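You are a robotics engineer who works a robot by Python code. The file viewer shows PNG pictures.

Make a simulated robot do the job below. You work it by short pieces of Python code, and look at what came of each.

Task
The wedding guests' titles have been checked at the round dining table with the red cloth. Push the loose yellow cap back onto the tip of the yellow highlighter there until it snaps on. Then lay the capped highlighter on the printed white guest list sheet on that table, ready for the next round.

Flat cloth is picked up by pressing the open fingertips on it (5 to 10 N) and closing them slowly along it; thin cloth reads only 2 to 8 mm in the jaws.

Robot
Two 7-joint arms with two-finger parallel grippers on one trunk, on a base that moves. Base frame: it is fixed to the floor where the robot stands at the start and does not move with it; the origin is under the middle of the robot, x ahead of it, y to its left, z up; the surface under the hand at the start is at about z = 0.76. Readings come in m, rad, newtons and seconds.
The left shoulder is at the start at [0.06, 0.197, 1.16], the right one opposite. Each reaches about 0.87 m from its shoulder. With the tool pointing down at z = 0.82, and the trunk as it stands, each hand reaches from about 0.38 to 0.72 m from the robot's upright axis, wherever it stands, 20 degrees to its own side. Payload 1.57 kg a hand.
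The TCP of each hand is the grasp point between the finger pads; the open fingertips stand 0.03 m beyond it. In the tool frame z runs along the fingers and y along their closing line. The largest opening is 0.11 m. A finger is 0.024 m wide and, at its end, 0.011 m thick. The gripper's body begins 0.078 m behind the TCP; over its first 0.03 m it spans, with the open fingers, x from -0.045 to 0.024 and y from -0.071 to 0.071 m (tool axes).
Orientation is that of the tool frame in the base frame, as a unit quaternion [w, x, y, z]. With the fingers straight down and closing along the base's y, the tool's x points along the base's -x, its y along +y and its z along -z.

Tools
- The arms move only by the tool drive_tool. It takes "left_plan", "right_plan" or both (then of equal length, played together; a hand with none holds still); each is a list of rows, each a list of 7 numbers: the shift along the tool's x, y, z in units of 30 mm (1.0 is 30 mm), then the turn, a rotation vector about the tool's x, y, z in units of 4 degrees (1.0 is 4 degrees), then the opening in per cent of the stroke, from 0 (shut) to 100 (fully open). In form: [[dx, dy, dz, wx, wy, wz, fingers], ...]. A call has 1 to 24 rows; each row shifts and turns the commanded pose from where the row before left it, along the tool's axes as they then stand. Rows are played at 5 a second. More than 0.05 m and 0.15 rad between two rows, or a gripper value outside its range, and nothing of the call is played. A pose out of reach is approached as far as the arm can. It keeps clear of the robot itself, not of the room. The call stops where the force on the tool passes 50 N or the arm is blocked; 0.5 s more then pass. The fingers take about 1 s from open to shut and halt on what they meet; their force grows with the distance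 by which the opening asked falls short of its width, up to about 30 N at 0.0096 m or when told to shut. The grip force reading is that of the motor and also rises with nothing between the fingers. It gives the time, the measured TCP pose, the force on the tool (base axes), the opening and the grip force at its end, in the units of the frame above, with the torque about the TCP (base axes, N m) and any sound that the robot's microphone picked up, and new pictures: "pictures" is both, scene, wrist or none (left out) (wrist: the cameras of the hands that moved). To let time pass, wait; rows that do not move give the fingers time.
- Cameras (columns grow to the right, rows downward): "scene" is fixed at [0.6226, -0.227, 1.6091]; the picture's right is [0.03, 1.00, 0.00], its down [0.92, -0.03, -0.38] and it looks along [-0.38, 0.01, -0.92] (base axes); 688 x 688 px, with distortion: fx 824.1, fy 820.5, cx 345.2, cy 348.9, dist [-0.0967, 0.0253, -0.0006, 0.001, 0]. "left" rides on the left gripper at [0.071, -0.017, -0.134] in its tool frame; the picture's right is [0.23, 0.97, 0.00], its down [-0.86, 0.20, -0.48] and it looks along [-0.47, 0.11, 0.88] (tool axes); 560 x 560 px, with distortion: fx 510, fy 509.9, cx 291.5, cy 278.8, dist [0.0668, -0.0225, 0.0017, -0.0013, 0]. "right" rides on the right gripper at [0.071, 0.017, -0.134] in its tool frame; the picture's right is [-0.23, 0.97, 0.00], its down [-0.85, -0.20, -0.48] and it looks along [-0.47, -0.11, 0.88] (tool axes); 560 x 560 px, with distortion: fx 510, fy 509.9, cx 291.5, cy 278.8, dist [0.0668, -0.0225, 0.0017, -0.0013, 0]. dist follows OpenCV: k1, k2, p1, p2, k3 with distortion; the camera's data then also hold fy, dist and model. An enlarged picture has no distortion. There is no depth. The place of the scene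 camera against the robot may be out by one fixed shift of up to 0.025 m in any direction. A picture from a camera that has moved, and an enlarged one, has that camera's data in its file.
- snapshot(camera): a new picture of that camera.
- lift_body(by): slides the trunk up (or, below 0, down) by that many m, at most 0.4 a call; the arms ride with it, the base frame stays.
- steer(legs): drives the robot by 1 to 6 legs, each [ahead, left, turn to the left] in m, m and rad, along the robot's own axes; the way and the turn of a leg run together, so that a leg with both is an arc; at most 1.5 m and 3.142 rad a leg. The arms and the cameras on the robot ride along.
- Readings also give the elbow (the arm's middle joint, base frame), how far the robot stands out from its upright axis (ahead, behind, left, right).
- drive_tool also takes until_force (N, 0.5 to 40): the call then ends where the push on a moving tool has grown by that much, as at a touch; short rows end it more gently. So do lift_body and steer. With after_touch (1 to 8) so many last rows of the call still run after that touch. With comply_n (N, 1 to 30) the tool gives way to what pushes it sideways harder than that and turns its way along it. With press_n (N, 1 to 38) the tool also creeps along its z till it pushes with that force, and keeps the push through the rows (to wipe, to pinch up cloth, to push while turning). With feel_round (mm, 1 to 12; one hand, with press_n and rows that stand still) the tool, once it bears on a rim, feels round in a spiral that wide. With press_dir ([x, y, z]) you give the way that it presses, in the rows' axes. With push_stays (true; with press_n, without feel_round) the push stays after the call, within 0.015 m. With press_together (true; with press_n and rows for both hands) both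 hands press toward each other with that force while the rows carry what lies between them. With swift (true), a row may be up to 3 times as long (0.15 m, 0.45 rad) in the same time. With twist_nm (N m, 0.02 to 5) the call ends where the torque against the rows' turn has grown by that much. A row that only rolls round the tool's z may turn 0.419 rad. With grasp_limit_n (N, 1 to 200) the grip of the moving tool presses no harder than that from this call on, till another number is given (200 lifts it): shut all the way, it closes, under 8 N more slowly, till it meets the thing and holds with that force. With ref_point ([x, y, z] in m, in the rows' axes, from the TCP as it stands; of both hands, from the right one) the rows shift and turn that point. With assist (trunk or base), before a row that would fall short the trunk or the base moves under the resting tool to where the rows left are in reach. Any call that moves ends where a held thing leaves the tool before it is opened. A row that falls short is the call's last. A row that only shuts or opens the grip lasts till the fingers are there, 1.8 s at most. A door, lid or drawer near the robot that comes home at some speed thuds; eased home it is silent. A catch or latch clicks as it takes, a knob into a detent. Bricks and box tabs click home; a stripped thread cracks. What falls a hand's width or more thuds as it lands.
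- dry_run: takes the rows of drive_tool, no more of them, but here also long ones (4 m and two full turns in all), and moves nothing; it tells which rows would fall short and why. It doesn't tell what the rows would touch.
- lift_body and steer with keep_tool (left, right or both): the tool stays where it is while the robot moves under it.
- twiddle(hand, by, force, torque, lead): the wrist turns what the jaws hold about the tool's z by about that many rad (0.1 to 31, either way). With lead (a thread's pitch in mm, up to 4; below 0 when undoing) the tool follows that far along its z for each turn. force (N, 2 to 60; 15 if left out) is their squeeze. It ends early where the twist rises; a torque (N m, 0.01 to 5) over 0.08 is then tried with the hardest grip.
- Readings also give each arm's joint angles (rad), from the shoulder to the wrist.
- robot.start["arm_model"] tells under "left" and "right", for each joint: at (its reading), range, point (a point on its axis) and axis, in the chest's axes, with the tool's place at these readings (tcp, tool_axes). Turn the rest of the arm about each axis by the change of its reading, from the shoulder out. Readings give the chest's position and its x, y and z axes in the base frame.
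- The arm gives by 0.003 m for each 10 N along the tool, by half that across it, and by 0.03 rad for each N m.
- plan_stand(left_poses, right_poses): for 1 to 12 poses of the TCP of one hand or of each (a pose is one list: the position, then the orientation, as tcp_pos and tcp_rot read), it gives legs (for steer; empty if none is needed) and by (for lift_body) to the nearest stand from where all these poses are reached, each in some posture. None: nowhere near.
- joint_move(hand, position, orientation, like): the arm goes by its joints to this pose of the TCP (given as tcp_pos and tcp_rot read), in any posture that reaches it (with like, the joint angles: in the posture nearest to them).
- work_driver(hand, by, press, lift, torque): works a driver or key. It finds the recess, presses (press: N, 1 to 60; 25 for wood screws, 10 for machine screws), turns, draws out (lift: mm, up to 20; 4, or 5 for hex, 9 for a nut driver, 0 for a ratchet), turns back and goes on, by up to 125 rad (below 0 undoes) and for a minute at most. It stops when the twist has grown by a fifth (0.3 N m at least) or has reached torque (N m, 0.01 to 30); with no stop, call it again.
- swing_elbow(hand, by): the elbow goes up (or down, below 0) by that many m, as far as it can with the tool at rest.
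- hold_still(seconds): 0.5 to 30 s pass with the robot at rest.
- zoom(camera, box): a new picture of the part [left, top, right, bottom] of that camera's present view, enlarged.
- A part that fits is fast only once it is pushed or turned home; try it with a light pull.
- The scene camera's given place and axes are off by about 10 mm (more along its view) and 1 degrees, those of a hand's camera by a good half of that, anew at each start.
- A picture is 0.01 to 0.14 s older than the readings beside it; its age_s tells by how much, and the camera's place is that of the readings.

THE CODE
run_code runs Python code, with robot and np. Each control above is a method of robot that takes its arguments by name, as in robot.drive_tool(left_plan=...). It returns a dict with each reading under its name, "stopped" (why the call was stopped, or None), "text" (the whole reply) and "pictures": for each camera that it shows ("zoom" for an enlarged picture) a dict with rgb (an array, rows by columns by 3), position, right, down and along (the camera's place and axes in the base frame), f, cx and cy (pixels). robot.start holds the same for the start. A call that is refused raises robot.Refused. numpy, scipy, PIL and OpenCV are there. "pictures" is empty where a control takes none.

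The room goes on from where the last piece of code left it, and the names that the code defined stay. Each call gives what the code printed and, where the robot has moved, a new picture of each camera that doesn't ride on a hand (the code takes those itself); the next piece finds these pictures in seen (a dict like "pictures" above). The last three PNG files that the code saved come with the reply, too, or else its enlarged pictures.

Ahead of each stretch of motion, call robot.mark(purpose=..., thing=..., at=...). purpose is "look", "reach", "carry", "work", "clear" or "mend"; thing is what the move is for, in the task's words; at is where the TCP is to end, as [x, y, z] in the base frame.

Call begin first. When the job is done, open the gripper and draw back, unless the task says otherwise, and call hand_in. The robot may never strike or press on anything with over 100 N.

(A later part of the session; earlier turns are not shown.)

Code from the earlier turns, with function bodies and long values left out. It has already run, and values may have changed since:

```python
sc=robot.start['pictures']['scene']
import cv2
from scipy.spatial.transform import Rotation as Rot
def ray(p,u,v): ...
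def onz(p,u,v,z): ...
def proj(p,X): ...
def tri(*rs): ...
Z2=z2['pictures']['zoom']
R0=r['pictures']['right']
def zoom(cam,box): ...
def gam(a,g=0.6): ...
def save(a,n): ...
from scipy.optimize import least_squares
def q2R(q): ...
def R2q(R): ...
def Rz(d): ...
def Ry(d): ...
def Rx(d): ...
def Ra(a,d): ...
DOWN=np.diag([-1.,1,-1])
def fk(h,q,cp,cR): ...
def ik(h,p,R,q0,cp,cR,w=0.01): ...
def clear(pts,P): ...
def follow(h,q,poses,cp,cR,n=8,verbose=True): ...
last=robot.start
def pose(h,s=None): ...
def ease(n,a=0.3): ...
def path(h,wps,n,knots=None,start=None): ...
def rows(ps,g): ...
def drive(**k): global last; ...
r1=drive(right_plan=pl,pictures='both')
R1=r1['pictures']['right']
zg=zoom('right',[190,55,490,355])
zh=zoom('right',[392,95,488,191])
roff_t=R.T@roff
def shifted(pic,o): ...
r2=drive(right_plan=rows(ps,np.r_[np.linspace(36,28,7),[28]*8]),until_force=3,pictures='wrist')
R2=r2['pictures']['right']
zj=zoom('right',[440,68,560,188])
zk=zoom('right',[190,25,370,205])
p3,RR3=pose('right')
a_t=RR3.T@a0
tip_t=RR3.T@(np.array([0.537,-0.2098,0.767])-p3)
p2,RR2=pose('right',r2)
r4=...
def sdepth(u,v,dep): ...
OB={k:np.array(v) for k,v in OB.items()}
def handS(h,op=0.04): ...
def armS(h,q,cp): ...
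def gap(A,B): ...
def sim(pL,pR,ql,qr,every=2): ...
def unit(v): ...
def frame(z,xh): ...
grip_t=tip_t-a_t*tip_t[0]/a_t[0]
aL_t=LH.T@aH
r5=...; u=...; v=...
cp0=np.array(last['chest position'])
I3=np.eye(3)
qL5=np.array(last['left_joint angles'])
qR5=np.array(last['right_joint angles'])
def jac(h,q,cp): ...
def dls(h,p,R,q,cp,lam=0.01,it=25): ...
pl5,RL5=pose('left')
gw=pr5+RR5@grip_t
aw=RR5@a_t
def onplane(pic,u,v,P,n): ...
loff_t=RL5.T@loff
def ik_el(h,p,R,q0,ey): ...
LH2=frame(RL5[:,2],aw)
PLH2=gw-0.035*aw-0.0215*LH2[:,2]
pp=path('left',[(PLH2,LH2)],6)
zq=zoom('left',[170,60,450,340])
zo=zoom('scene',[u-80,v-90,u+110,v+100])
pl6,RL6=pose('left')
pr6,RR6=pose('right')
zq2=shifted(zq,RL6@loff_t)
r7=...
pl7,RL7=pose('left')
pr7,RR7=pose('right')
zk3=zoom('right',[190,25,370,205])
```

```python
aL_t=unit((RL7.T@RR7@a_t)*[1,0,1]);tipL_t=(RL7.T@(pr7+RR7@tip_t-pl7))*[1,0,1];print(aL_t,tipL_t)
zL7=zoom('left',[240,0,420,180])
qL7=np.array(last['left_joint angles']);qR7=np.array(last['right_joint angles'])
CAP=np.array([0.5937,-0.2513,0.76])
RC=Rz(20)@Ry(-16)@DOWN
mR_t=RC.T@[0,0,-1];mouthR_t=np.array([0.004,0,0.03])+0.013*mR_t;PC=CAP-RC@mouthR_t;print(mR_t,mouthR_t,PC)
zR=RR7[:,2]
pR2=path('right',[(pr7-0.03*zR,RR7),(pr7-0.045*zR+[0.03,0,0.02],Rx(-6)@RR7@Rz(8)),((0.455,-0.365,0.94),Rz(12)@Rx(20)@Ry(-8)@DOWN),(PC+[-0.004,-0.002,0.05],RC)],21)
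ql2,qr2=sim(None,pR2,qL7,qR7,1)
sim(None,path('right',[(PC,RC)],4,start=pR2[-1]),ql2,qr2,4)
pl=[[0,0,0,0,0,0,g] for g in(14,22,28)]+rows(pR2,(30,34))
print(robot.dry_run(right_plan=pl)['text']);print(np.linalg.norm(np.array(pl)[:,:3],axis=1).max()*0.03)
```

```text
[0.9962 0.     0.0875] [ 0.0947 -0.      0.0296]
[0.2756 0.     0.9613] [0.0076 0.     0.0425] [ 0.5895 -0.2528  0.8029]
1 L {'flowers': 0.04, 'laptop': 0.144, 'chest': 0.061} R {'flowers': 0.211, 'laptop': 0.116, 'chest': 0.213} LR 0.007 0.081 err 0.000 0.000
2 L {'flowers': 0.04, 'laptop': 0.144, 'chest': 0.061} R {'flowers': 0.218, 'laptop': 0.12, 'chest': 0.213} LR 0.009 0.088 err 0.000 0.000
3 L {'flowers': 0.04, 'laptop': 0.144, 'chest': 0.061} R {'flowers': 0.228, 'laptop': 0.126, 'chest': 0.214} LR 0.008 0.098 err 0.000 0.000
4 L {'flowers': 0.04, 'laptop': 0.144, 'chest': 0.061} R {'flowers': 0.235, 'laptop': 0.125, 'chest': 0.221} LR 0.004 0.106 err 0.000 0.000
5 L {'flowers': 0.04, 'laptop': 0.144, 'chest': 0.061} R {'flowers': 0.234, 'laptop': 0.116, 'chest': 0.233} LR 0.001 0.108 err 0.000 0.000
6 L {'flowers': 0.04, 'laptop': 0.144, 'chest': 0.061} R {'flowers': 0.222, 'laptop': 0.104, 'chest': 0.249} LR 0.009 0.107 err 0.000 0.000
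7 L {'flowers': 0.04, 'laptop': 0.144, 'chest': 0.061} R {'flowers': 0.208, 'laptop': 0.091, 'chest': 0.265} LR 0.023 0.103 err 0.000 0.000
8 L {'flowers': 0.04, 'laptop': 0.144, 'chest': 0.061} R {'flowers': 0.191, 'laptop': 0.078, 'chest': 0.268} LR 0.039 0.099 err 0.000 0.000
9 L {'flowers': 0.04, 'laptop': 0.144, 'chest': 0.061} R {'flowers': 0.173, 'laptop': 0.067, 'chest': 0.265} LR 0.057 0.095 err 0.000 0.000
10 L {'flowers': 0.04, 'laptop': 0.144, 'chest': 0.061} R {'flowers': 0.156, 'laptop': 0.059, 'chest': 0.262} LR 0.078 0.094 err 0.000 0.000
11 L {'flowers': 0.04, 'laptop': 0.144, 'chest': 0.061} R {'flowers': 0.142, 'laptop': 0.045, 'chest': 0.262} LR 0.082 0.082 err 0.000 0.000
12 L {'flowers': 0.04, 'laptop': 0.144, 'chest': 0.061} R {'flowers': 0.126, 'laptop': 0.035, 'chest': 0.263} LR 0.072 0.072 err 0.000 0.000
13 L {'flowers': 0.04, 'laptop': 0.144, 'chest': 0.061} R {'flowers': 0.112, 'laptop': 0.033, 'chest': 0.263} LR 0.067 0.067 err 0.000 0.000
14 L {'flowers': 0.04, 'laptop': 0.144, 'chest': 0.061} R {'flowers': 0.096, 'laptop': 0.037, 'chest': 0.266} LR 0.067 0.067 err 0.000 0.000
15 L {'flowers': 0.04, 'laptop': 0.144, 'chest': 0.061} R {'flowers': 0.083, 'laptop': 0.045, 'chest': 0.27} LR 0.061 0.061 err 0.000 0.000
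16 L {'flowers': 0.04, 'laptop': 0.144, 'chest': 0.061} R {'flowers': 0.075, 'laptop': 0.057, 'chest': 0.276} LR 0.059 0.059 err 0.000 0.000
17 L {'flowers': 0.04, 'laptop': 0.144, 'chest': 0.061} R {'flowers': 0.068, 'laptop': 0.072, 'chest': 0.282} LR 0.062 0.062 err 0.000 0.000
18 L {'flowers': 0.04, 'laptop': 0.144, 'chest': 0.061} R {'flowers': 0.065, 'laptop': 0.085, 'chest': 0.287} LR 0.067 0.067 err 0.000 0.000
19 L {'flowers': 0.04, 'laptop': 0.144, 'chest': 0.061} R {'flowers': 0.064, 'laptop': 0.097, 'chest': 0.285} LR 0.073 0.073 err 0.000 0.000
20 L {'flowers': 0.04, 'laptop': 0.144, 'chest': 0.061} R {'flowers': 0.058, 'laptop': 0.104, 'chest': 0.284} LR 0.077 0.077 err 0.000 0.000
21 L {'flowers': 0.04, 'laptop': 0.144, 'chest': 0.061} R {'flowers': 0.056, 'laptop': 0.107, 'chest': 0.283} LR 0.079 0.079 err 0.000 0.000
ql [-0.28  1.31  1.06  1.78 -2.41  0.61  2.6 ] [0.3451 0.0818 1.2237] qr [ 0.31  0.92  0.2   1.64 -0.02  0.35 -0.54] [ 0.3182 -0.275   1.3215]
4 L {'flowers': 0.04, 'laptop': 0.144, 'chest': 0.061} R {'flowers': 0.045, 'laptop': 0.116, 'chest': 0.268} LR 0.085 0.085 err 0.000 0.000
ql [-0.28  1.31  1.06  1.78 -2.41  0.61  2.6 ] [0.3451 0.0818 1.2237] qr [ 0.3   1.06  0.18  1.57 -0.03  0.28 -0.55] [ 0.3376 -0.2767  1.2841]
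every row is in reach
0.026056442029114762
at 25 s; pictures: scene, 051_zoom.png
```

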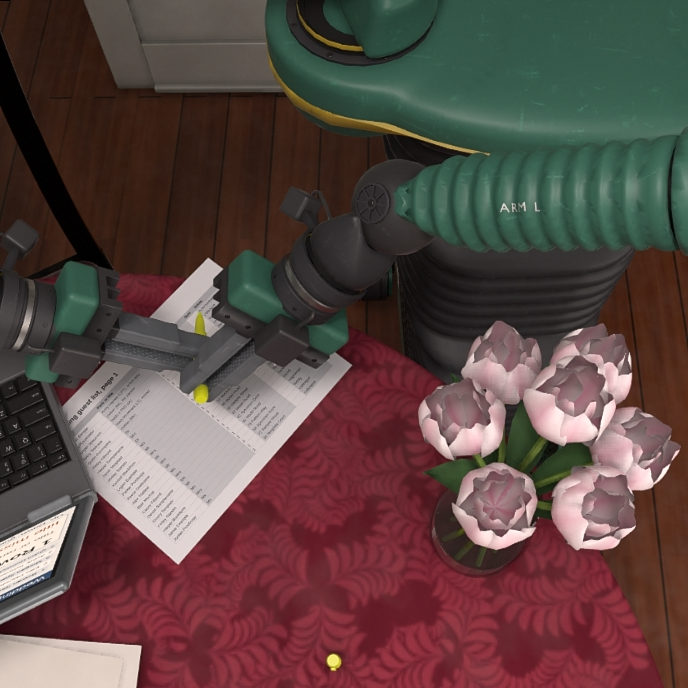

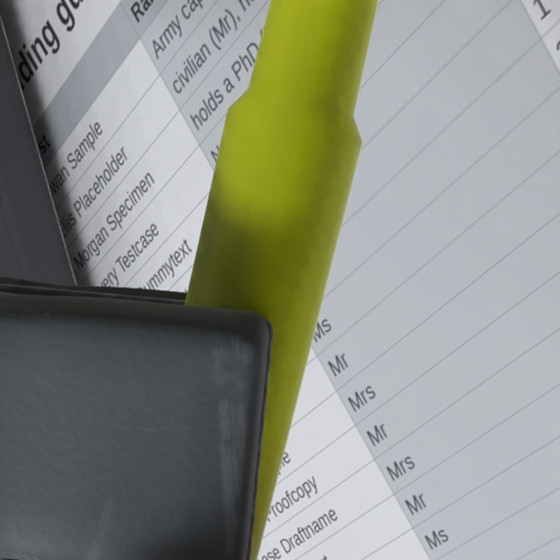

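```python
RC=Rz(17)@Ry(-13)@DOWN
mR_t=RC.T@[0,0,-1];mouthR_t=np.array([0.004,0,0.03])+0.013*mR_t;PC=CAP-RC@mouthR_t;print(mR_t,mouthR_t,PC)
pR2=path('right',[(pr7-0.035*zR,RR7),(pr7-0.058*zR+[0.025,0,0.022],Rx(-6)@RR7@Rz(6)),((0.45,-0.355,0.955),Rz(12)@Rx(17)@Ry(-8)@DOWN),(PC+[-0.004,-0.002,0.05],RC)],21)
ql2,qr2=sim(None,pR2,qL7,qR7,1)
sim(None,path('right',[(PC,RC)],4,start=pR2[-1]),ql2,qr2,4)
pl=[[0,0,0,0,0,0,g] for g in(14,21,25)]+rows(pR2,np.r_[[25]*8,np.linspace(25,34,13)])
d=robot.dry_run(right_plan=pl);print(d['text'])
```

```text
[0.225  0.     0.9744] [0.0069 0.     0.0427] [ 0.591  -0.2521  0.8031]
1 L {'flowers': 0.04, 'laptop': 0.144, 'chest': 0.061} R {'flowers': 0.211, 'laptop': 0.116, 'chest': 0.213} LR 0.007 0.081 err 0.000 0.000
2 L {'flowers': 0.04, 'laptop': 0.144, 'chest': 0.061} R {'flowers': 0.218, 'laptop': 0.12, 'chest': 0.213} LR 0.009 0.088 err 0.000 0.000
3 L {'flowers': 0.04, 'laptop': 0.144, 'chest': 0.061} R {'flowers': 0.229, 'laptop': 0.126, 'chest': 0.215} LR 0.008 0.100 err 0.000 0.000
4 L {'flowers': 0.04, 'laptop': 0.144, 'chest': 0.061} R {'flowers': 0.239, 'laptop': 0.126, 'chest': 0.22} LR 0.009 0.111 err 0.000 0.000
5 L {'flowers': 0.04, 'laptop': 0.144, 'chest': 0.061} R {'flowers': 0.243, 'laptop': 0.121, 'chest': 0.23} LR 0.014 0.118 err 0.000 0.000
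6 L {'flowers': 0.04, 'laptop': 0.144, 'chest': 0.061} R {'flowers': 0.233, 'laptop': 0.112, 'chest': 0.243} LR 0.021 0.119 err 0.000 0.000
7 L {'flowers': 0.04, 'laptop': 0.144, 'chest': 0.061} R {'flowers': 0.218, 'laptop': 0.1, 'chest': 0.256} LR 0.028 0.113 err 0.000 0.000
8 L {'flowers': 0.04, 'laptop': 0.144, 'chest': 0.061} R {'flowers': 0.199, 'laptop': 0.089, 'chest': 0.267} LR 0.037 0.104 err 0.000 0.000
9 L {'flowers': 0.04, 'laptop': 0.144, 'chest': 0.061} R {'flowers': 0.178, 'laptop': 0.078, 'chest': 0.261} LR 0.050 0.094 err 0.000 0.000
10 L {'flowers': 0.04, 'laptop': 0.144, 'chest': 0.061} R {'flowers': 0.155, 'laptop': 0.072, 'chest': 0.255} LR 0.068 0.090 err 0.000 0.000
11 L {'flowers': 0.04, 'laptop': 0.144, 'chest': 0.061} R {'flowers': 0.131, 'laptop': 0.064, 'chest': 0.252} LR 0.077 0.081 err 0.000 0.000
12 L {'flowers': 0.04, 'laptop': 0.144, 'chest': 0.061} R {'flowers': 0.109, 'laptop': 0.055, 'chest': 0.252} LR 0.069 0.069 err 0.000 0.000
13 L {'flowers': 0.04, 'laptop': 0.144, 'chest': 0.061} R {'flowers': 0.093, 'laptop': 0.052, 'chest': 0.252} LR 0.064 0.064 err 0.000 0.000
14 L {'flowers': 0.04, 'laptop': 0.144, 'chest': 0.061} R {'flowers': 0.081, 'laptop': 0.054, 'chest': 0.256} LR 0.064 0.064 err 0.000 0.000
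15 L {'flowers': 0.04, 'laptop': 0.144, 'chest': 0.061} R {'flowers': 0.069, 'laptop': 0.06, 'chest': 0.263} LR 0.059 0.059 err 0.000 0.000
16 L {'flowers': 0.04, 'laptop': 0.144, 'chest': 0.061} R {'flowers': 0.064, 'laptop': 0.069, 'chest': 0.272} LR 0.060 0.060 err 0.000 0.000
17 L {'flowers': 0.04, 'laptop': 0.144, 'chest': 0.061} R {'flowers': 0.062, 'laptop': 0.08, 'chest': 0.281} LR 0.065 0.065 err 0.000 0.000
18 L {'flowers': 0.04, 'laptop': 0.144, 'chest': 0.061} R {'flowers': 0.061, 'laptop': 0.091, 'chest': 0.29} LR 0.072 0.072 err 0.000 0.000
19 L {'flowers': 0.04, 'laptop': 0.144, 'chest': 0.061} R {'flowers': 0.06, 'laptop': 0.101, 'chest': 0.289} LR 0.079 0.079 err 0.000 0.000
20 L {'flowers': 0.04, 'laptop': 0.144, 'chest': 0.061} R {'flowers': 0.055, 'laptop': 0.108, 'chest': 0.288} LR 0.084 0.084 err 0.000 0.000
21 L {'flowers': 0.04, 'laptop': 0.144, 'chest': 0.061} R {'flowers': 0.053, 'laptop': 0.11, 'chest': 0.287} LR 0.086 0.086 err 0.000 0.000
ql [-0.28  1.31  1.06  1.78 -2.41  0.61  2.6 ] [0.3451 0.0818 1.2237] qr [ 0.27  0.93  0.17  1.59 -0.07  0.42 -0.42] [ 0.323  -0.2648  1.3183]
4 L {'flowers': 0.04, 'laptop': 0.144, 'chest': 0.061} R {'flowers': 0.04, 'laptop': 0.123, 'chest': 0.27} LR 0.080 0.080 err 0.000 0.000
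ql [-0.28  1.31  1.06  1.78 -2.41  0.61  2.6 ] [0.3451 0.0818 1.2237] qr [ 0.25  1.07  0.15  1.52 -0.07  0.36 -0.42] [ 0.3418 -0.2654  1.2812]
every row is in reach
at 25 s; pictures: scene
```

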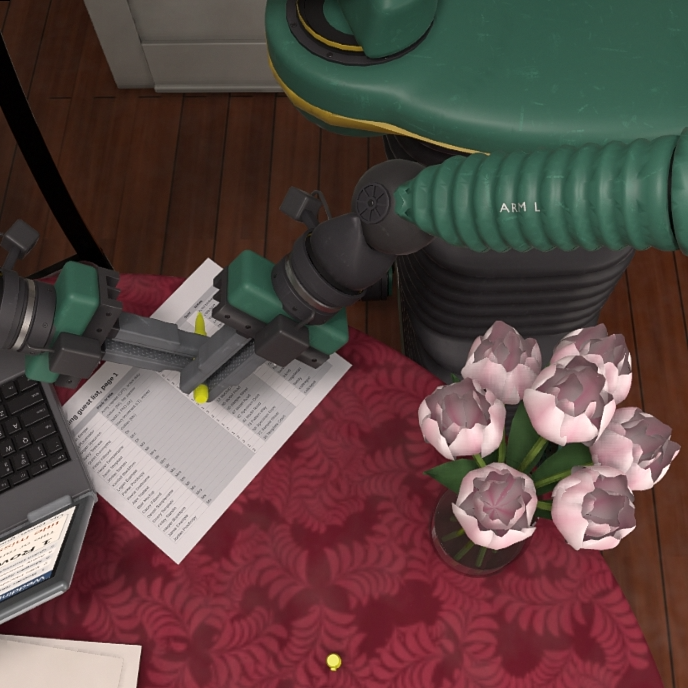

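```python
robot.mark(purpose='reach',thing='loose yellow cap',at=PC.tolist())
r8=drive(right_plan=pl,pictures='both');save(r8['pictures']['right'],'a.png')
zL8=zoom('left',[240,0,420,180]);save(np.hstack([zL7['rgb'],zL8['rgb']]),'b.png')
zr=zoom('right',[200,100,380,280]);save(zr,'c.png')
pr8,RR8=pose('right');zr2=shifted(zr,RR8@roff_t);print(proj(zr2,CAP),proj(zr2,CAP+[0,0,0.037]))
```

```text
time_s: 31.0
left_tcp_pos: [0.3427, -0.3494, 0.9028]
left_tcp_rot: [0.153, 0.04, 0.916, -0.368]
left_wrist_force: [-0.6, -0.3, 0.5]
left_moment: [-0.01, 0.04, -0.02]
left_opening: 0.0111
left_grasp_force: 29.8
left_joint angles: [-0.283, 1.312, 1.063, 1.78, -2.407, 0.611, 2.595]
left_elbow: [0.344, 0.0841, 1.2255]
right_tcp_pos: [0.5878, -0.252, 0.8511]
right_tcp_rot: [0.11, -0.148, 0.983, 0.017]
right_wrist_force: [0.4, 0.1, 0.4]
right_moment: [0.03, 0.02, 0.04]
right_opening: 0.0362
right_grasp_force: 0.0
right_joint angles: [0.265, 0.93, 0.168, 1.593, -0.08, 0.424, -0.405]
right_elbow: [0.3204, -0.2636, 1.3196]
right joints allow a turn about the tool's z of: [4.189, -3.316]
trunk travel left (down, up): [-0.656, 0.334]
robot x, y, heading: [-0.0001, -0.0007, -0.004]
stands out: [0.617, 0.29, 0.278, 0.382]
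chest position: [0.0031, -0.0023, 1.1601]
chest axes: [[1.0, 0.0, -0.0025], [0.0, 1.0, 0.0017], [0.0025, -0.0017, 1.0]]
[307.9894 146.1912] [326.371  285.3039]
at 31 s; pictures: scene, a.png, b.png, c.png
```

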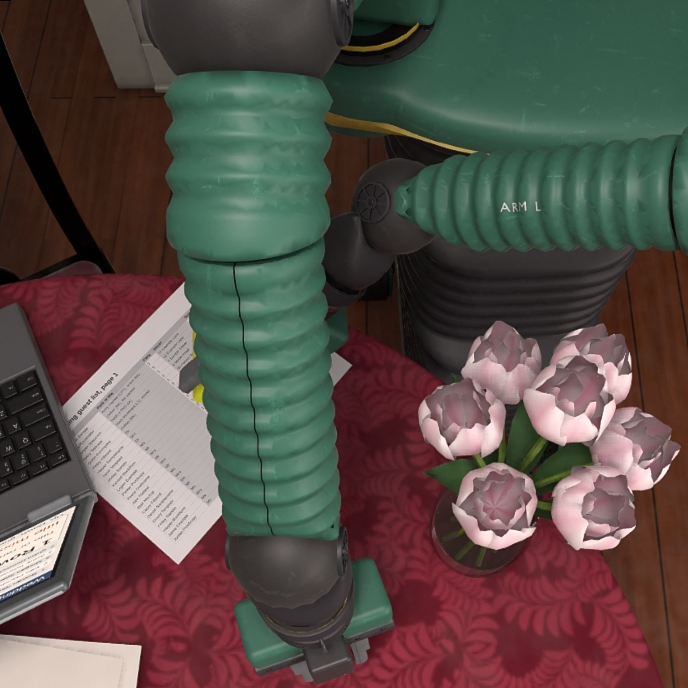

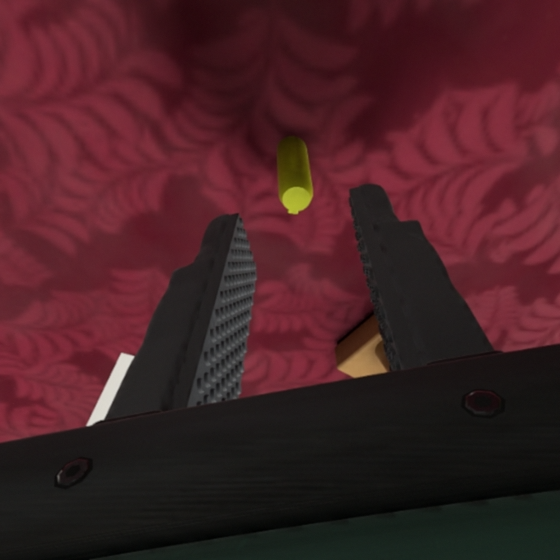

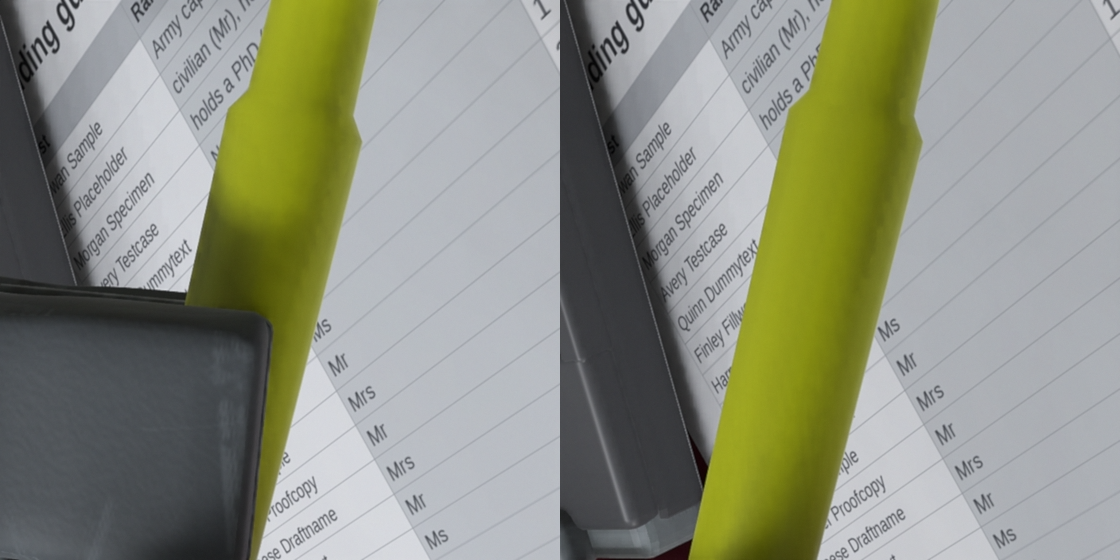

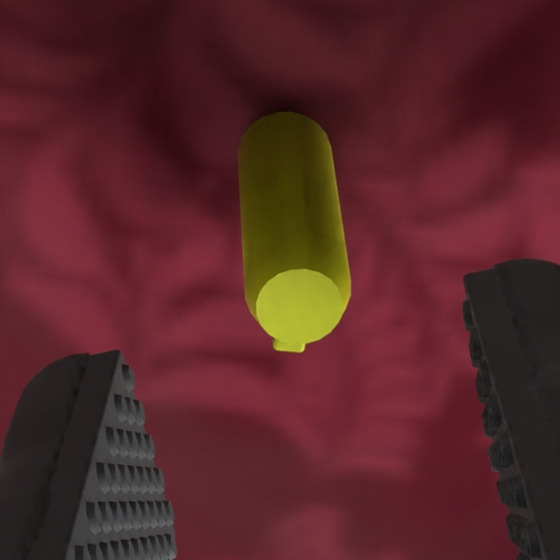

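```python
def corr(pic,Rt,x):
    q=dict(pic);D=Rt@Rot.from_rotvec(x[3:6]).as_matrix()@Rt.T
    q['position']=np.array(pic['position'])+Rt@x[:3]
    for k in('right','down','along'): q[k]=D@np.array(pic[k])
    return q
views=[(R0,robot.start),(R1,r1),(R2,r2),(r4['pictures']['right'],r4),(r5['pictures']['right'],r5),(r8['pictures']['right'],r8)]
def ortho(pic,x0=0.15,y0=-0.55,n=1000,s=0.0006):
    X,Y=np.meshgrid(x0+s*np.arange(n),y0+s*np.arange(n),indexing='ij')
    P=np.c_[X.ravel(),Y.ravel(),np.full(n*n,0.76)]-pic['position']
    c=P@np.c_[pic['right'],pic['down'],pic['along']];x=c[:,0]/c[:,2];y=c[:,1]/c[:,2]
    k=pic['dist'];r2_=x*x+y*y;g=1+k[0]*r2_+k[1]*r2_**2
    xd=x*g+2*k[2]*x*y+k[3]*(r2_+2*x*x);yd=y*g+k[2]*(r2_+2*y*y)+2*k[3]*x*y
    u=(pic['f']*xd+pic['cx']);v=(pic['fy']*yd+pic['cy']);u[(c[:,2]<0.02)|(r2_>1)]=-9
    U=u.reshape(n,n).astype(np.float32);V=v.reshape(n,n).astype(np.float32)
    return cv2.remap(pic['rgb'],U,V,cv2.INTER_LINEAR),U,V
sift=cv2.SIFT_create(contrastThreshold=0.01);FE=[]
for pic,s in views+[(sc,None)]:
    im,U,V=ortho(pic);g=cv2.createCLAHE(3,(8,8)).apply(im[:,:,0])
    red=(im[:,:,0].astype(int)>1.5*im[:,:,1]+5).astype(np.uint8);red=cv2.erode(red,np.ones((21,21),np.uint8))
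    kp,de=sift.detectAndCompute(g,red);xy=np.array([k.pt for k in kp],np.float32)
    uv=np.c_[cv2.remap(U,xy[:,:1].copy(),xy[:,1:].copy(),cv2.INTER_LINEAR),cv2.remap(V,xy[:,:1].copy(),xy[:,1:].copy(),cv2.INTER_LINEAR)]
    FE.append((xy,uv,de))
M={}
for i in range(7):
    for j in range(i+1,7):
        D=np.linalg.norm(FE[i][0][:,None]-FE[j][0][None],axis=2)<50
        ms=cv2.BFMatcher().knnMatch(FE[i][2],FE[j][2],k=2,mask=D.astype(np.uint8))
        ms=[m[0] for m in ms if len(m)==2 and m[0].distance<0.6*m[1].distance]
        if len(ms)<8: continue
        a=np.array([m.queryIdx for m in ms]);b=np.array([m.trainIdx for m in ms])
        H,ok=cv2.findHomography(FE[i][0][a],FE[j][0][b],cv2.RANSAC,1.5);ok=ok.ravel()>0
        if ok.sum()>=8:
            sel=np.where(ok)[0][::max(1,ok.sum()//25)];M[i,j]=(FE[i][1][a[sel]],FE[j][1][b[sel]])
print({k:len(v[0]) for k,v in M.items()})
def onzv(p,uv,z):
    K=np.array([[p['f'],0,p['cx']],[0,p['fy'],p['cy']],[0,0,1]])
    xy=cv2.undistortPoints(uv.reshape(-1,1,2).astype(float),K,p['dist']).reshape(-1,2)
    d=p['along']+xy[:,:1]*p['right']+xy[:,1:]*p['down'];return p['position']+d*((z-p['position'][2])/d[:,2:])
p1_,RR1=pose('right',r1)
def res(x):
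    cams=[corr(p,pose('right',s)[1],x) for p,s in views]+[corr(sc,I3,x[6:12])];o=[]
    for (i,j),(a,b) in M.items(): o.append((onzv(cams[i],a,x[12])-onzv(cams[j],b,x[12]))[:,:2].ravel()/0.002)
    c=corr(zk,RR3,x)
    for uv in[(222,115),(283,385)]: o.append([(RR3.T@(onz(c,*uv,0.767)-p3))[1]/0.0002])
    c=corr(zg,RR1,x);F=p1_+RR1@[0.0105,0,0.03];o.append(((onz(c,76,297,F[2])+onz(c,315,244,F[2]))/2-F)[:2]/0.001)
    o+=[x[:3]/0.005,x[3:6]/0.01,x[6:9]/0.015,x[9:12]/0.017,[(x[12]-0.76)/0.0005]]
    return np.concatenate(o)
sol=least_squares(res,np.r_[np.zeros(12),0.76],x_scale=0.01);XC=sol.x;print(XC,np.sqrt(np.mean(sol.fun**2)))
XR=XC[:6];XS=XC[6:12]
cs=[corr(zh,RR1,XR),corr(zj,RR2,XR),corr(zr,RR8,XR)]
print(tri(ray(cs[0],342,308),ray(cs[1],377,292),ray(cs[2],299,307)))
print(onz(cs[0],203,245,0.76),onz(cs[1],165,247,0.76),onz(cs[2],285,154,0.76),onz(corr(Z2,I3,XS),333,358,0.798))
```

```text
{(0, 3): 46, (0, 4): 21, (0, 6): 30, (1, 2): 39, (1, 3): 12, (1, 5): 15, (1, 6): 41, (2, 3): 9, (2, 6): 33, (3, 4): 31, (3, 6): 26, (4, 6): 25, (5, 6): 43}
[-0.0043 -0.0049 -0.0004 -0.0031  0.0103 -0.0039  0.0057 -0.0169 -0.0115
  0.0019  0.0137 -0.0174  0.76  ] 0.3754937085018172
(array([ 0.5957, -0.2524,  0.7987]), [np.float64(0.000726502461795812), np.float64(0.0008562690344124599), np.float64(0.00022784708984721836)])
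[ 0.5967 -0.2526  0.76  ] [ 0.5954 -0.252   0.76  ] [ 0.5947 -0.2521  0.76  ] [ 0.5959 -0.2526  0.798 ]
at 31 s; pictures: none, as the robot has not moved
```

```python
CAP=np.array([0.5952,-0.2523,0.76]);PC=CAP-RC@mouthR_t
cmdR=pR2[-1];print(cmdR[0]-pr8)
st=((cmdR[0]+pr8)/2,RR8)
r9=drive(right_plan=rows(path('right',[(PC,RC)],7,start=st),(33,27)),pictures='wrist')
pr9,RR9=pose('right');zs=zoom('right',[210,140,390,320]);save(zs,'a.png')
c=corr(zs,RR9,XR);print(proj(c,CAP),proj(c,CAP+[0,0,0.0385]),RR9.T@(CAP-pr9),RR9.T@[0,0,-1])
```

```text
[-0.0008 -0.0021  0.002 ]
time_s: 32.8
left_tcp_pos: [0.3428, -0.3493, 0.9029]
left_tcp_rot: [0.153, 0.04, 0.916, -0.368]
left_wrist_force: [-0.6, -0.5, -0.3]
left_moment: [0.0, -0.05, 0.0]
left_opening: 0.0111
left_grasp_force: 30.4
left_joint angles: [-0.281, 1.312, 1.063, 1.78, -2.407, 0.611, 2.595]
left_elbow: [0.344, 0.0841, 1.2255]
right_tcp_pos: [0.5928, -0.2522, 0.802]
right_tcp_rot: [0.111, -0.147, 0.983, 0.016]
right_wrist_force: [0.1, -0.8, 0.3]
right_moment: [-0.04, 0.01, 0.01]
right_opening: 0.0304
right_grasp_force: 0.0
right_joint angles: [0.251, 1.061, 0.152, 1.525, -0.089, 0.358, -0.407]
right_elbow: [0.3411, -0.2634, 1.2824]
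right joints allow a turn about the tool's z of: [4.189, -3.316]
trunk travel left (down, up): [-0.656, 0.334]
robot x, y, heading: [-0.0001, -0.0007, -0.004]
stands out: [0.622, 0.29, 0.278, 0.382]
chest position: [0.0032, -0.0023, 1.1601]
chest axes: [[1.0, 0.0, -0.0027], [0.0, 1.0, 0.0017], [0.0027, -0.0017, 1.0]]
[266.3071 189.8849] [288.1127 404.1761] [ 0.0071 -0.0007  0.0414] [0.2228 0.0012 0.9749]
at 33 s; pictures: scene, a.png
```

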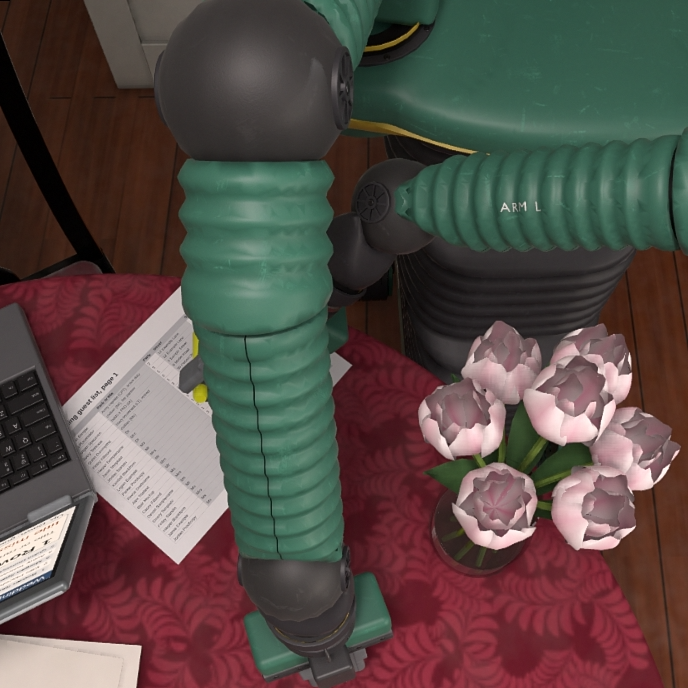

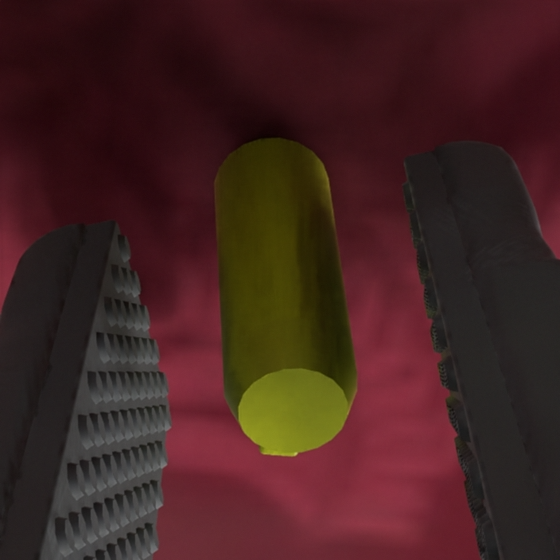

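```python
r10=drive(right_plan=[[0,0,0,0,0,0,g] for g in(22,17,13,9,4,0)],pictures='wrist')
pr10,RR10=pose('right');zt=zoom('right',[210,140,390,320]);save(gam(np.hstack([zs['rgb'],zt['rgb']])),'a.png')
c=corr(zt,RR10,XR);print(proj(c,CAP),proj(c,CAP+[0,0,0.0385]),RR10.T@(CAP-pr10),RR10.T@[0,0,-1])
```

```text
time_s: 35.1
left_tcp_pos: [0.3428, -0.3494, 0.9028]
left_tcp_rot: [0.153, 0.04, 0.916, -0.368]
left_wrist_force: [-0.6, -0.6, 0.1]
left_mean force: [-0.03, 0.01, -0.19]
left_moment: [0.0, -0.03, 0.02]
left_opening: 0.0111
left_grasp_force: 30.0
left_joint angles: [-0.281, 1.312, 1.063, 1.78, -2.407, 0.611, 2.595]
left_elbow: [0.344, 0.0841, 1.2255]
right_tcp_pos: [0.5932, -0.2525, 0.8014]
right_tcp_rot: [0.111, -0.148, 0.983, 0.014]
right_wrist_force: [0.0, 0.6, -0.8]
right_mean force: [0.08, -0.13, 0.0]
right_moment: [0.03, -0.02, -0.03]
right_opening: 0.0114
right_grasp_force: 29.9
right_joint angles: [0.248, 1.061, 0.148, 1.522, -0.091, 0.36, -0.405]
right_elbow: [0.3411, -0.2634, 1.2824]
right joints allow a turn about the tool's z of: [4.189, -3.316]
trunk travel left (down, up): [-0.656, 0.334]
robot x, y, heading: [-0.0001, -0.0007, -0.004]
stands out: [0.622, 0.29, 0.278, 0.382]
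chest position: [0.0032, -0.0024, 1.1601]
chest axes: [[1.0, 0.0, -0.0027], [0.0, 1.0, 0.0018], [0.0027, -0.0018, 1.0]]
[269.2051 178.7386] [290.6292 391.2643] [ 0.0073 -0.0002  0.0408] [0.2222 0.0053 0.975 ]
at 35 s; pictures: scene, a.png
```

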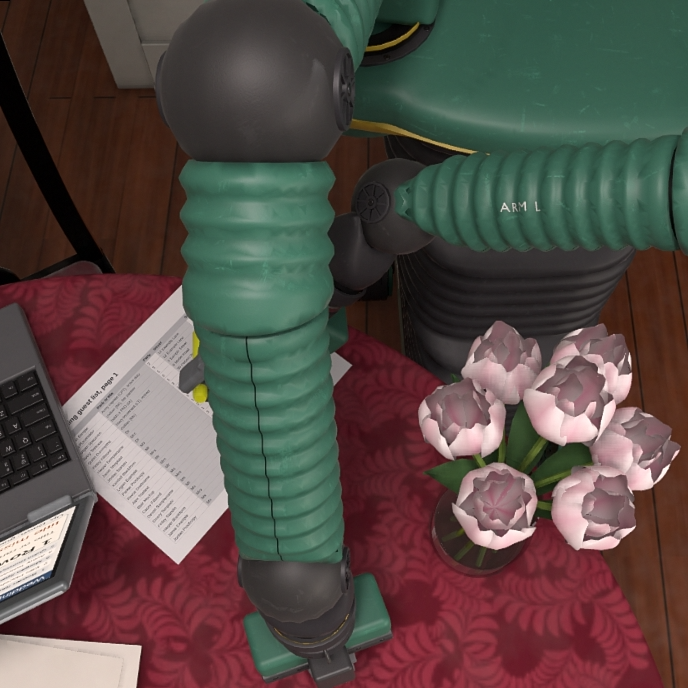

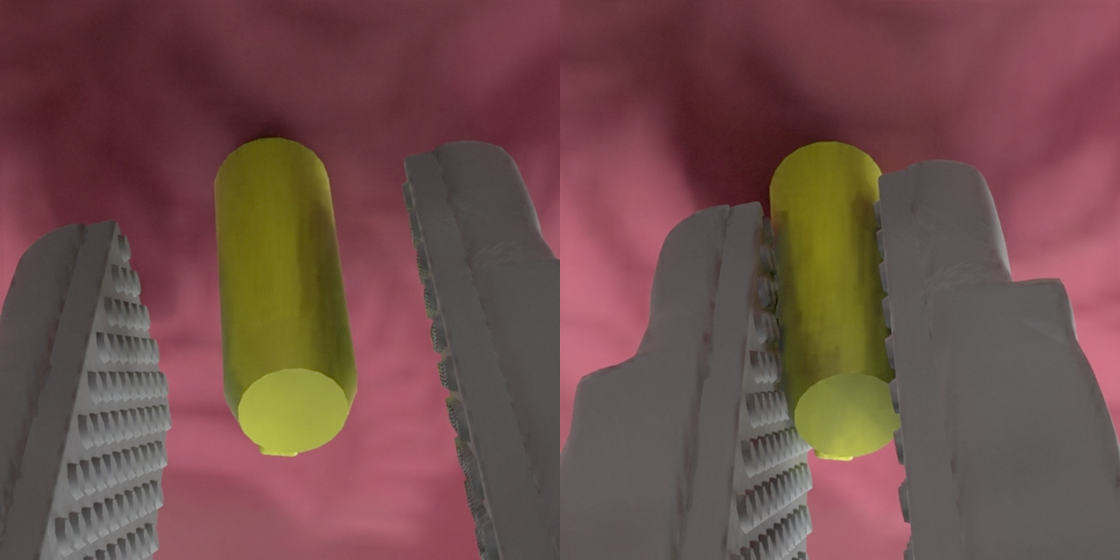

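```python
mR_t=unit([0.2225,0,0.975]);mouthR_t=np.array([0.0064,0,0.0411])
qL=np.array(last['left_joint angles']);qR=np.array(last['right_joint angles'])
tl,hd,yaw=48,18,-14
z_=Rz(hd)@[0,-np.sin(np.radians(tl)),-np.cos(np.radians(tl))]
LI=frame(z_,Rz(yaw)@np.array([0,-np.cos(np.radians(tl)),np.sin(np.radians(tl))]))
PLI=np.array([0.28,-0.17,1.055])+0.243*z_
qT=ik_el('left',PLI,LI,np.array([-0.3,1.1,1.0,2,0.7,-0.6,0.8]),0.325)
aI=LI@aL_t;tipI=PLI+LI@tipL_t;print(qT,PLI,aI,tipI)
vS=unit(tipI-sc['position'])
RRI=frame(-aI,np.array([-0.9,0.3,-0.1]))@frame(mR_t,np.array([1.,0,0])).T
vR=unit(RRI@(mouthR_t-[0.067,0.012,-0.134]))
pj=lambda v:unit(v-(v@aI)*aI)
print('scene to axis',np.degrees(np.arccos(-vS@aI)),'between views',np.degrees(np.arccos(pj(vS)@pj(vR))));print(RRI)
PRW=tipI+0.05*aI-RRI@mouthR_t;print(PRW)
pR3=path('right',[(pr10+[-0.01,-0.008,0.055],RR10),((0.47,-0.345,0.965),Rz(10)@Rx(17)@Ry(-17)@DOWN),(PRW,RRI)],18)
_,qRW=sim(None,pR3,qL,qR,2)
for nm,qq in(('now',qR),('wait',qRW)):
    B=armS('right',qq,cp0);o=[]
    for s in np.linspace(0,1,9):
        q=qL+s*(qT-qL);P,Q,pts=fk('left',q,cp0,I3);A=armS('left',q,cp0);T=np.r_[P+Q@tipL_t,0.005][None]
        o.append((gap(A,B),gap(T,B),gap(A[:-8],OB['chest']),gap(A,OB['flowers']),*T[0,:3]))
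    print(nm);print(np.array(o).round(3))
```

```text
[-0.3829  1.1749  0.8422  1.8085  0.5007 -0.4748  1.4817] [ 0.3358 -0.3417  0.8924] [-0.1243 -0.7638  0.6333] [ 0.3289 -0.4294  0.9384]
scene to axis 72.08446083647534 between views 102.7470114183762
[[-0.9325  0.1213  0.3403]
 [ 0.3386  0.6218  0.7062]
 [-0.1259  0.7737 -0.6209]]
[ 0.3146 -0.4988  0.9964]
2 L {'flowers': 0.04, 'laptop': 0.144, 'chest': 0.061} R {'flowers': 0.043, 'laptop': 0.122, 'chest': 0.276} LR 0.085 0.085 err 0.000 0.000
4 L {'flowers': 0.04, 'laptop': 0.144, 'chest': 0.061} R {'flowers': 0.061, 'laptop': 0.098, 'chest': 0.291} LR 0.079 0.079 err 0.000 0.000
6 L {'flowers': 0.04, 'laptop': 0.144, 'chest': 0.061} R {'flowers': 0.068, 'laptop': 0.066, 'chest': 0.272} LR 0.065 0.065 err 0.000 0.000
8 L {'flowers': 0.04, 'laptop': 0.144, 'chest': 0.061} R {'flowers': 0.095, 'laptop': 0.052, 'chest': 0.25} LR 0.062 0.062 err 0.000 0.000
10 L {'flowers': 0.04, 'laptop': 0.144, 'chest': 0.061} R {'flowers': 0.14, 'laptop': 0.07, 'chest': 0.237} LR 0.080 0.080 err 0.000 0.000
12 L {'flowers': 0.04, 'laptop': 0.144, 'chest': 0.061} R {'flowers': 0.185, 'laptop': 0.084, 'chest': 0.238} LR 0.063 0.102 err 0.000 0.000
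14 L {'flowers': 0.04, 'laptop': 0.144, 'chest': 0.061} R {'flowers': 0.234, 'laptop': 0.116, 'chest': 0.256} LR 0.065 0.139 err 0.000 0.000
16 L {'flowers': 0.04, 'laptop': 0.144, 'chest': 0.061} R {'flowers': 0.277, 'laptop': 0.147, 'chest': 0.267} LR 0.089 0.139 err 0.000 0.000
18 L {'flowers': 0.04, 'laptop': 0.144, 'chest': 0.061} R {'flowers': 0.293, 'laptop': 0.16, 'chest': 0.268} LR 0.102 0.139 err 0.000 0.000
ql [-0.28  1.31  1.06  1.78 -2.41  0.61  2.6 ] [0.3455 0.0824 1.2242] qr [ 1.5   0.9   0.41  1.5   0.34  1.43 -1.  ] [ 0.0942 -0.4591  1.3301]
now
[[ 0.079  0.228  0.061  0.041  0.259 -0.373  0.856]
 [ 0.08   0.275  0.038  0.041  0.201 -0.352  0.849]
 [ 0.082  0.281  0.027  0.042  0.152 -0.347  0.868]
 [ 0.083  0.253  0.034  0.042  0.124 -0.36   0.901]
 [ 0.083  0.239  0.054  0.042  0.123 -0.386  0.937]
 [ 0.083  0.242  0.054  0.043  0.149 -0.416  0.965]
 [ 0.087  0.258  0.065  0.043  0.199 -0.439  0.976]
 [ 0.088  0.254  0.073  0.043  0.263 -0.446  0.967]
 [ 0.082  0.193  0.073  0.042  0.329 -0.429  0.938]]
wait
[[ 0.102  0.16   0.061  0.041  0.259 -0.373  0.856]
 [ 0.132  0.204  0.038  0.041  0.201 -0.352  0.849]
 [ 0.124  0.228  0.027  0.042  0.152 -0.347  0.868]
 [ 0.111  0.23   0.034  0.042  0.124 -0.36   0.901]
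 [ 0.11   0.209  0.054  0.042  0.123 -0.386  0.937]
 [ 0.118  0.168  0.054  0.043  0.149 -0.416  0.965]
 [ 0.094  0.113  0.065  0.043  0.199 -0.439  0.976]
 [ 0.099  0.057  0.073  0.043  0.263 -0.446  0.967]
 [ 0.144  0.061  0.073  0.042  0.329 -0.429  0.938]]
at 35 s; pictures: none, as the robot has not moved
```

```python
RRI=frame(-aI,np.array([-0.95,0.15,0.1]))@frame(mR_t,np.array([1.,0,0])).T
vR=unit(RRI@(mouthR_t-[0.067,0.012,-0.134]));print(np.degrees(np.arccos(pj(vS)@pj(vR))))
PRW=tipI+0.05*aI-RRI@mouthR_t
pR3=path('right',[(pr10+[-0.01,-0.008,0.055],RR10),((0.47,-0.345,0.965),Rz(8)@Rx(17)@Ry(-17)@DOWN),(PRW,RRI)],17)
sim(None,pR3,qL,qR,3)
pl=rows(pR3,0);d=robot.dry_run(right_plan=pl);print(d['text'])
if 'every row is in reach' in d['text']:
    robot.mark(purpose='carry',thing='loose yellow cap',at=PRW.tolist())
    r11=drive(right_plan=pl,pictures='both');save(r11['pictures']['right'],'b.png')
    zu=zoom('right',[210,140,390,320]);save(gam(np.hstack([zt['rgb'],zu['rgb']])),'a.png')
```

```text
99.45406279913585
3 L {'flowers': 0.04, 'laptop': 0.144, 'chest': 0.061} R {'flowers': 0.052, 'laptop': 0.109, 'chest': 0.285} LR 0.086 0.086 err 0.000 0.000
6 L {'flowers': 0.04, 'laptop': 0.144, 'chest': 0.061} R {'flowers': 0.071, 'laptop': 0.061, 'chest': 0.266} LR 0.063 0.063 err 0.000 0.000
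9 L {'flowers': 0.04, 'laptop': 0.144, 'chest': 0.061} R {'flowers': 0.131, 'laptop': 0.071, 'chest': 0.237} LR 0.069 0.069 err 0.000 0.000
12 L {'flowers': 0.04, 'laptop': 0.144, 'chest': 0.061} R {'flowers': 0.201, 'laptop': 0.094, 'chest': 0.24} LR 0.059 0.113 err 0.000 0.000
15 L {'flowers': 0.04, 'laptop': 0.144, 'chest': 0.061} R {'flowers': 0.275, 'laptop': 0.147, 'chest': 0.268} LR 0.088 0.139 err 0.000 0.000
17 L {'flowers': 0.04, 'laptop': 0.144, 'chest': 0.061} R {'flowers': 0.293, 'laptop': 0.161, 'chest': 0.269} LR 0.102 0.139 err 0.000 0.000
ql [-0.28  1.31  1.06  1.78 -2.41  0.61  2.6 ] [0.3455 0.0824 1.2242] qr [ 1.49  0.89  0.4   1.51  0.35  1.42 -0.95] [ 0.0959 -0.4568  1.3333]
every row is in reach
time_s: 38.9
left_tcp_pos: [0.3428, -0.3494, 0.9029]
left_tcp_rot: [0.153, 0.04, 0.916, -0.368]
left_wrist_force: [-0.1, -0.6, -0.8]
left_moment: [-0.02, 0.0, -0.03]
left_opening: 0.0112
left_grasp_force: 30.0
left_joint angles: [-0.276, 1.312, 1.063, 1.784, -2.41, 0.609, 2.597]
left_elbow: [0.3466, 0.0832, 1.2237]
right_tcp_pos: [0.3133, -0.4992, 0.9971]
right_tcp_rot: [0.118, 0.157, 0.888, 0.415]
right_wrist_force: [-0.3, 0.5, -0.1]
right_moment: [0.0, -0.02, -0.03]
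right_opening: 0.0114
right_grasp_force: 30.2
right_joint angles: [1.503, 0.874, 0.412, 1.522, 0.346, 1.414, -0.948]
right_elbow: [0.0903, -0.4548, 1.3331]
right joints allow a turn about the tool's z of: [4.363, -3.142]
trunk travel left (down, up): [-0.656, 0.334]
robot x, y, heading: [-0.0001, -0.0007, -0.004]
stands out: [0.419, 0.291, 0.277, 0.722]
chest position: [0.0021, -0.0032, 1.1596]
chest axes: [[1.0, 0.0, -0.0016], [0.0, 1.0, 0.0031], [0.0016, -0.0031, 1.0]]
at 39 s; pictures: scene, b.png, a.png
```

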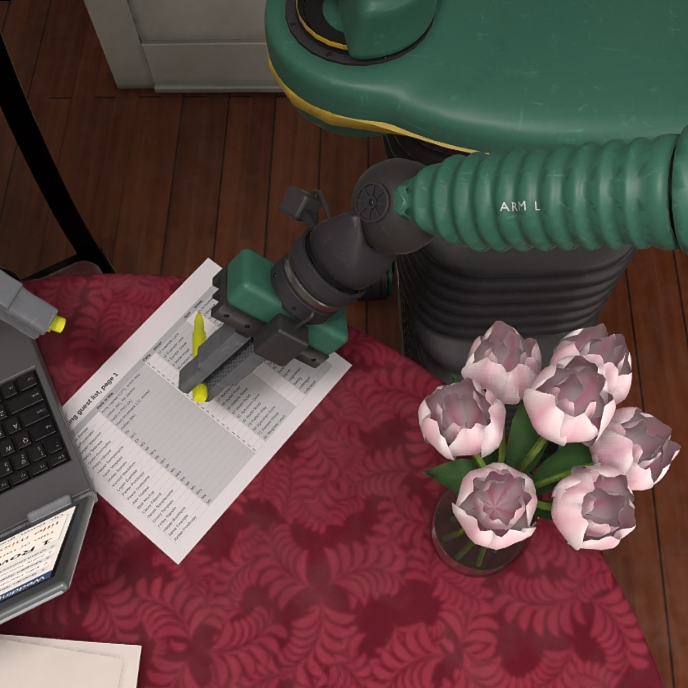

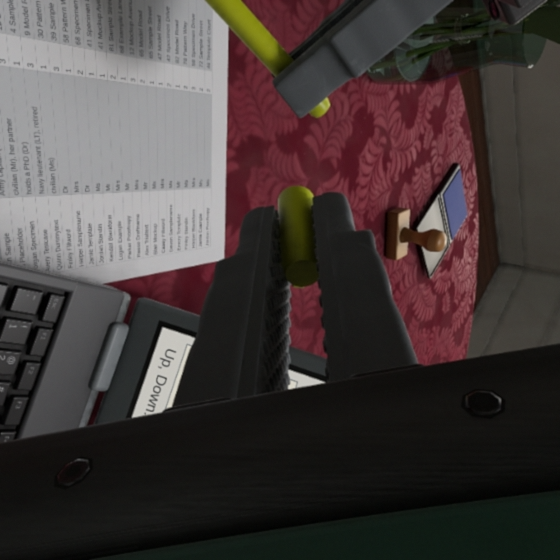

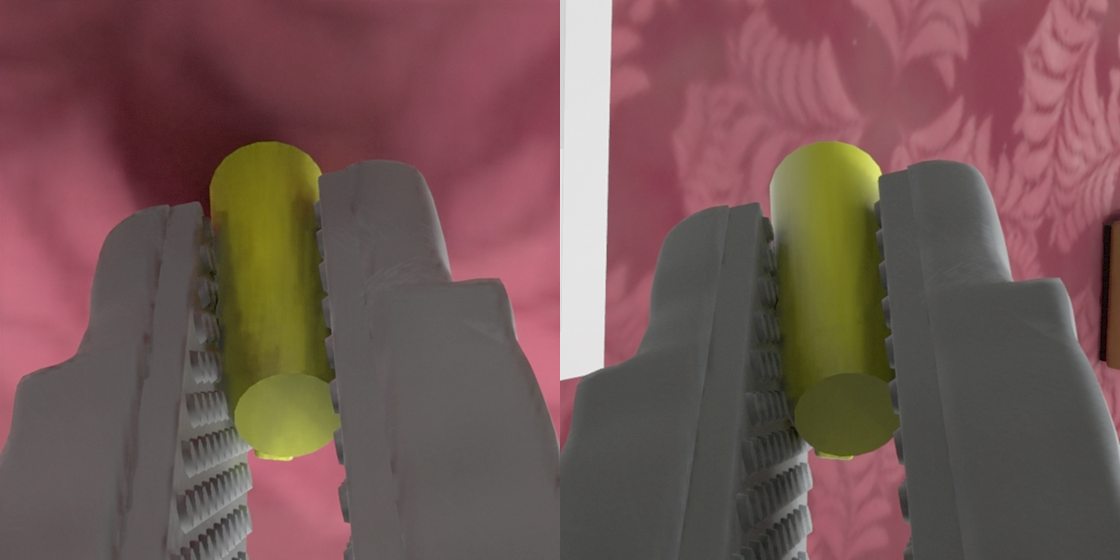

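```python
robot.mark(purpose='carry',thing='yellow highlighter',at=PLI.tolist())
try:
    last=r12=robot.joint_move(hand='left',position=PLI.tolist(),orientation=R2q(LI),like=qT.tolist());print(last['text'])
except robot.Refused as e: print('refused',e)
save(np.hstack([robot.snapshot(camera='left')['pictures']['left']['rgb'],robot.snapshot(camera='right')['pictures']['right']['rgb']]),'a.png')
zv=zoom('scene',[30,280,230,420]);save(zv,'b.png')
zw=zoom('right',[150,40,410,300]);save(zw,'c.png')
```

```text
refused it found no way there; nothing moved
at 39 s; pictures: scene, a.png, b.png, c.png
```

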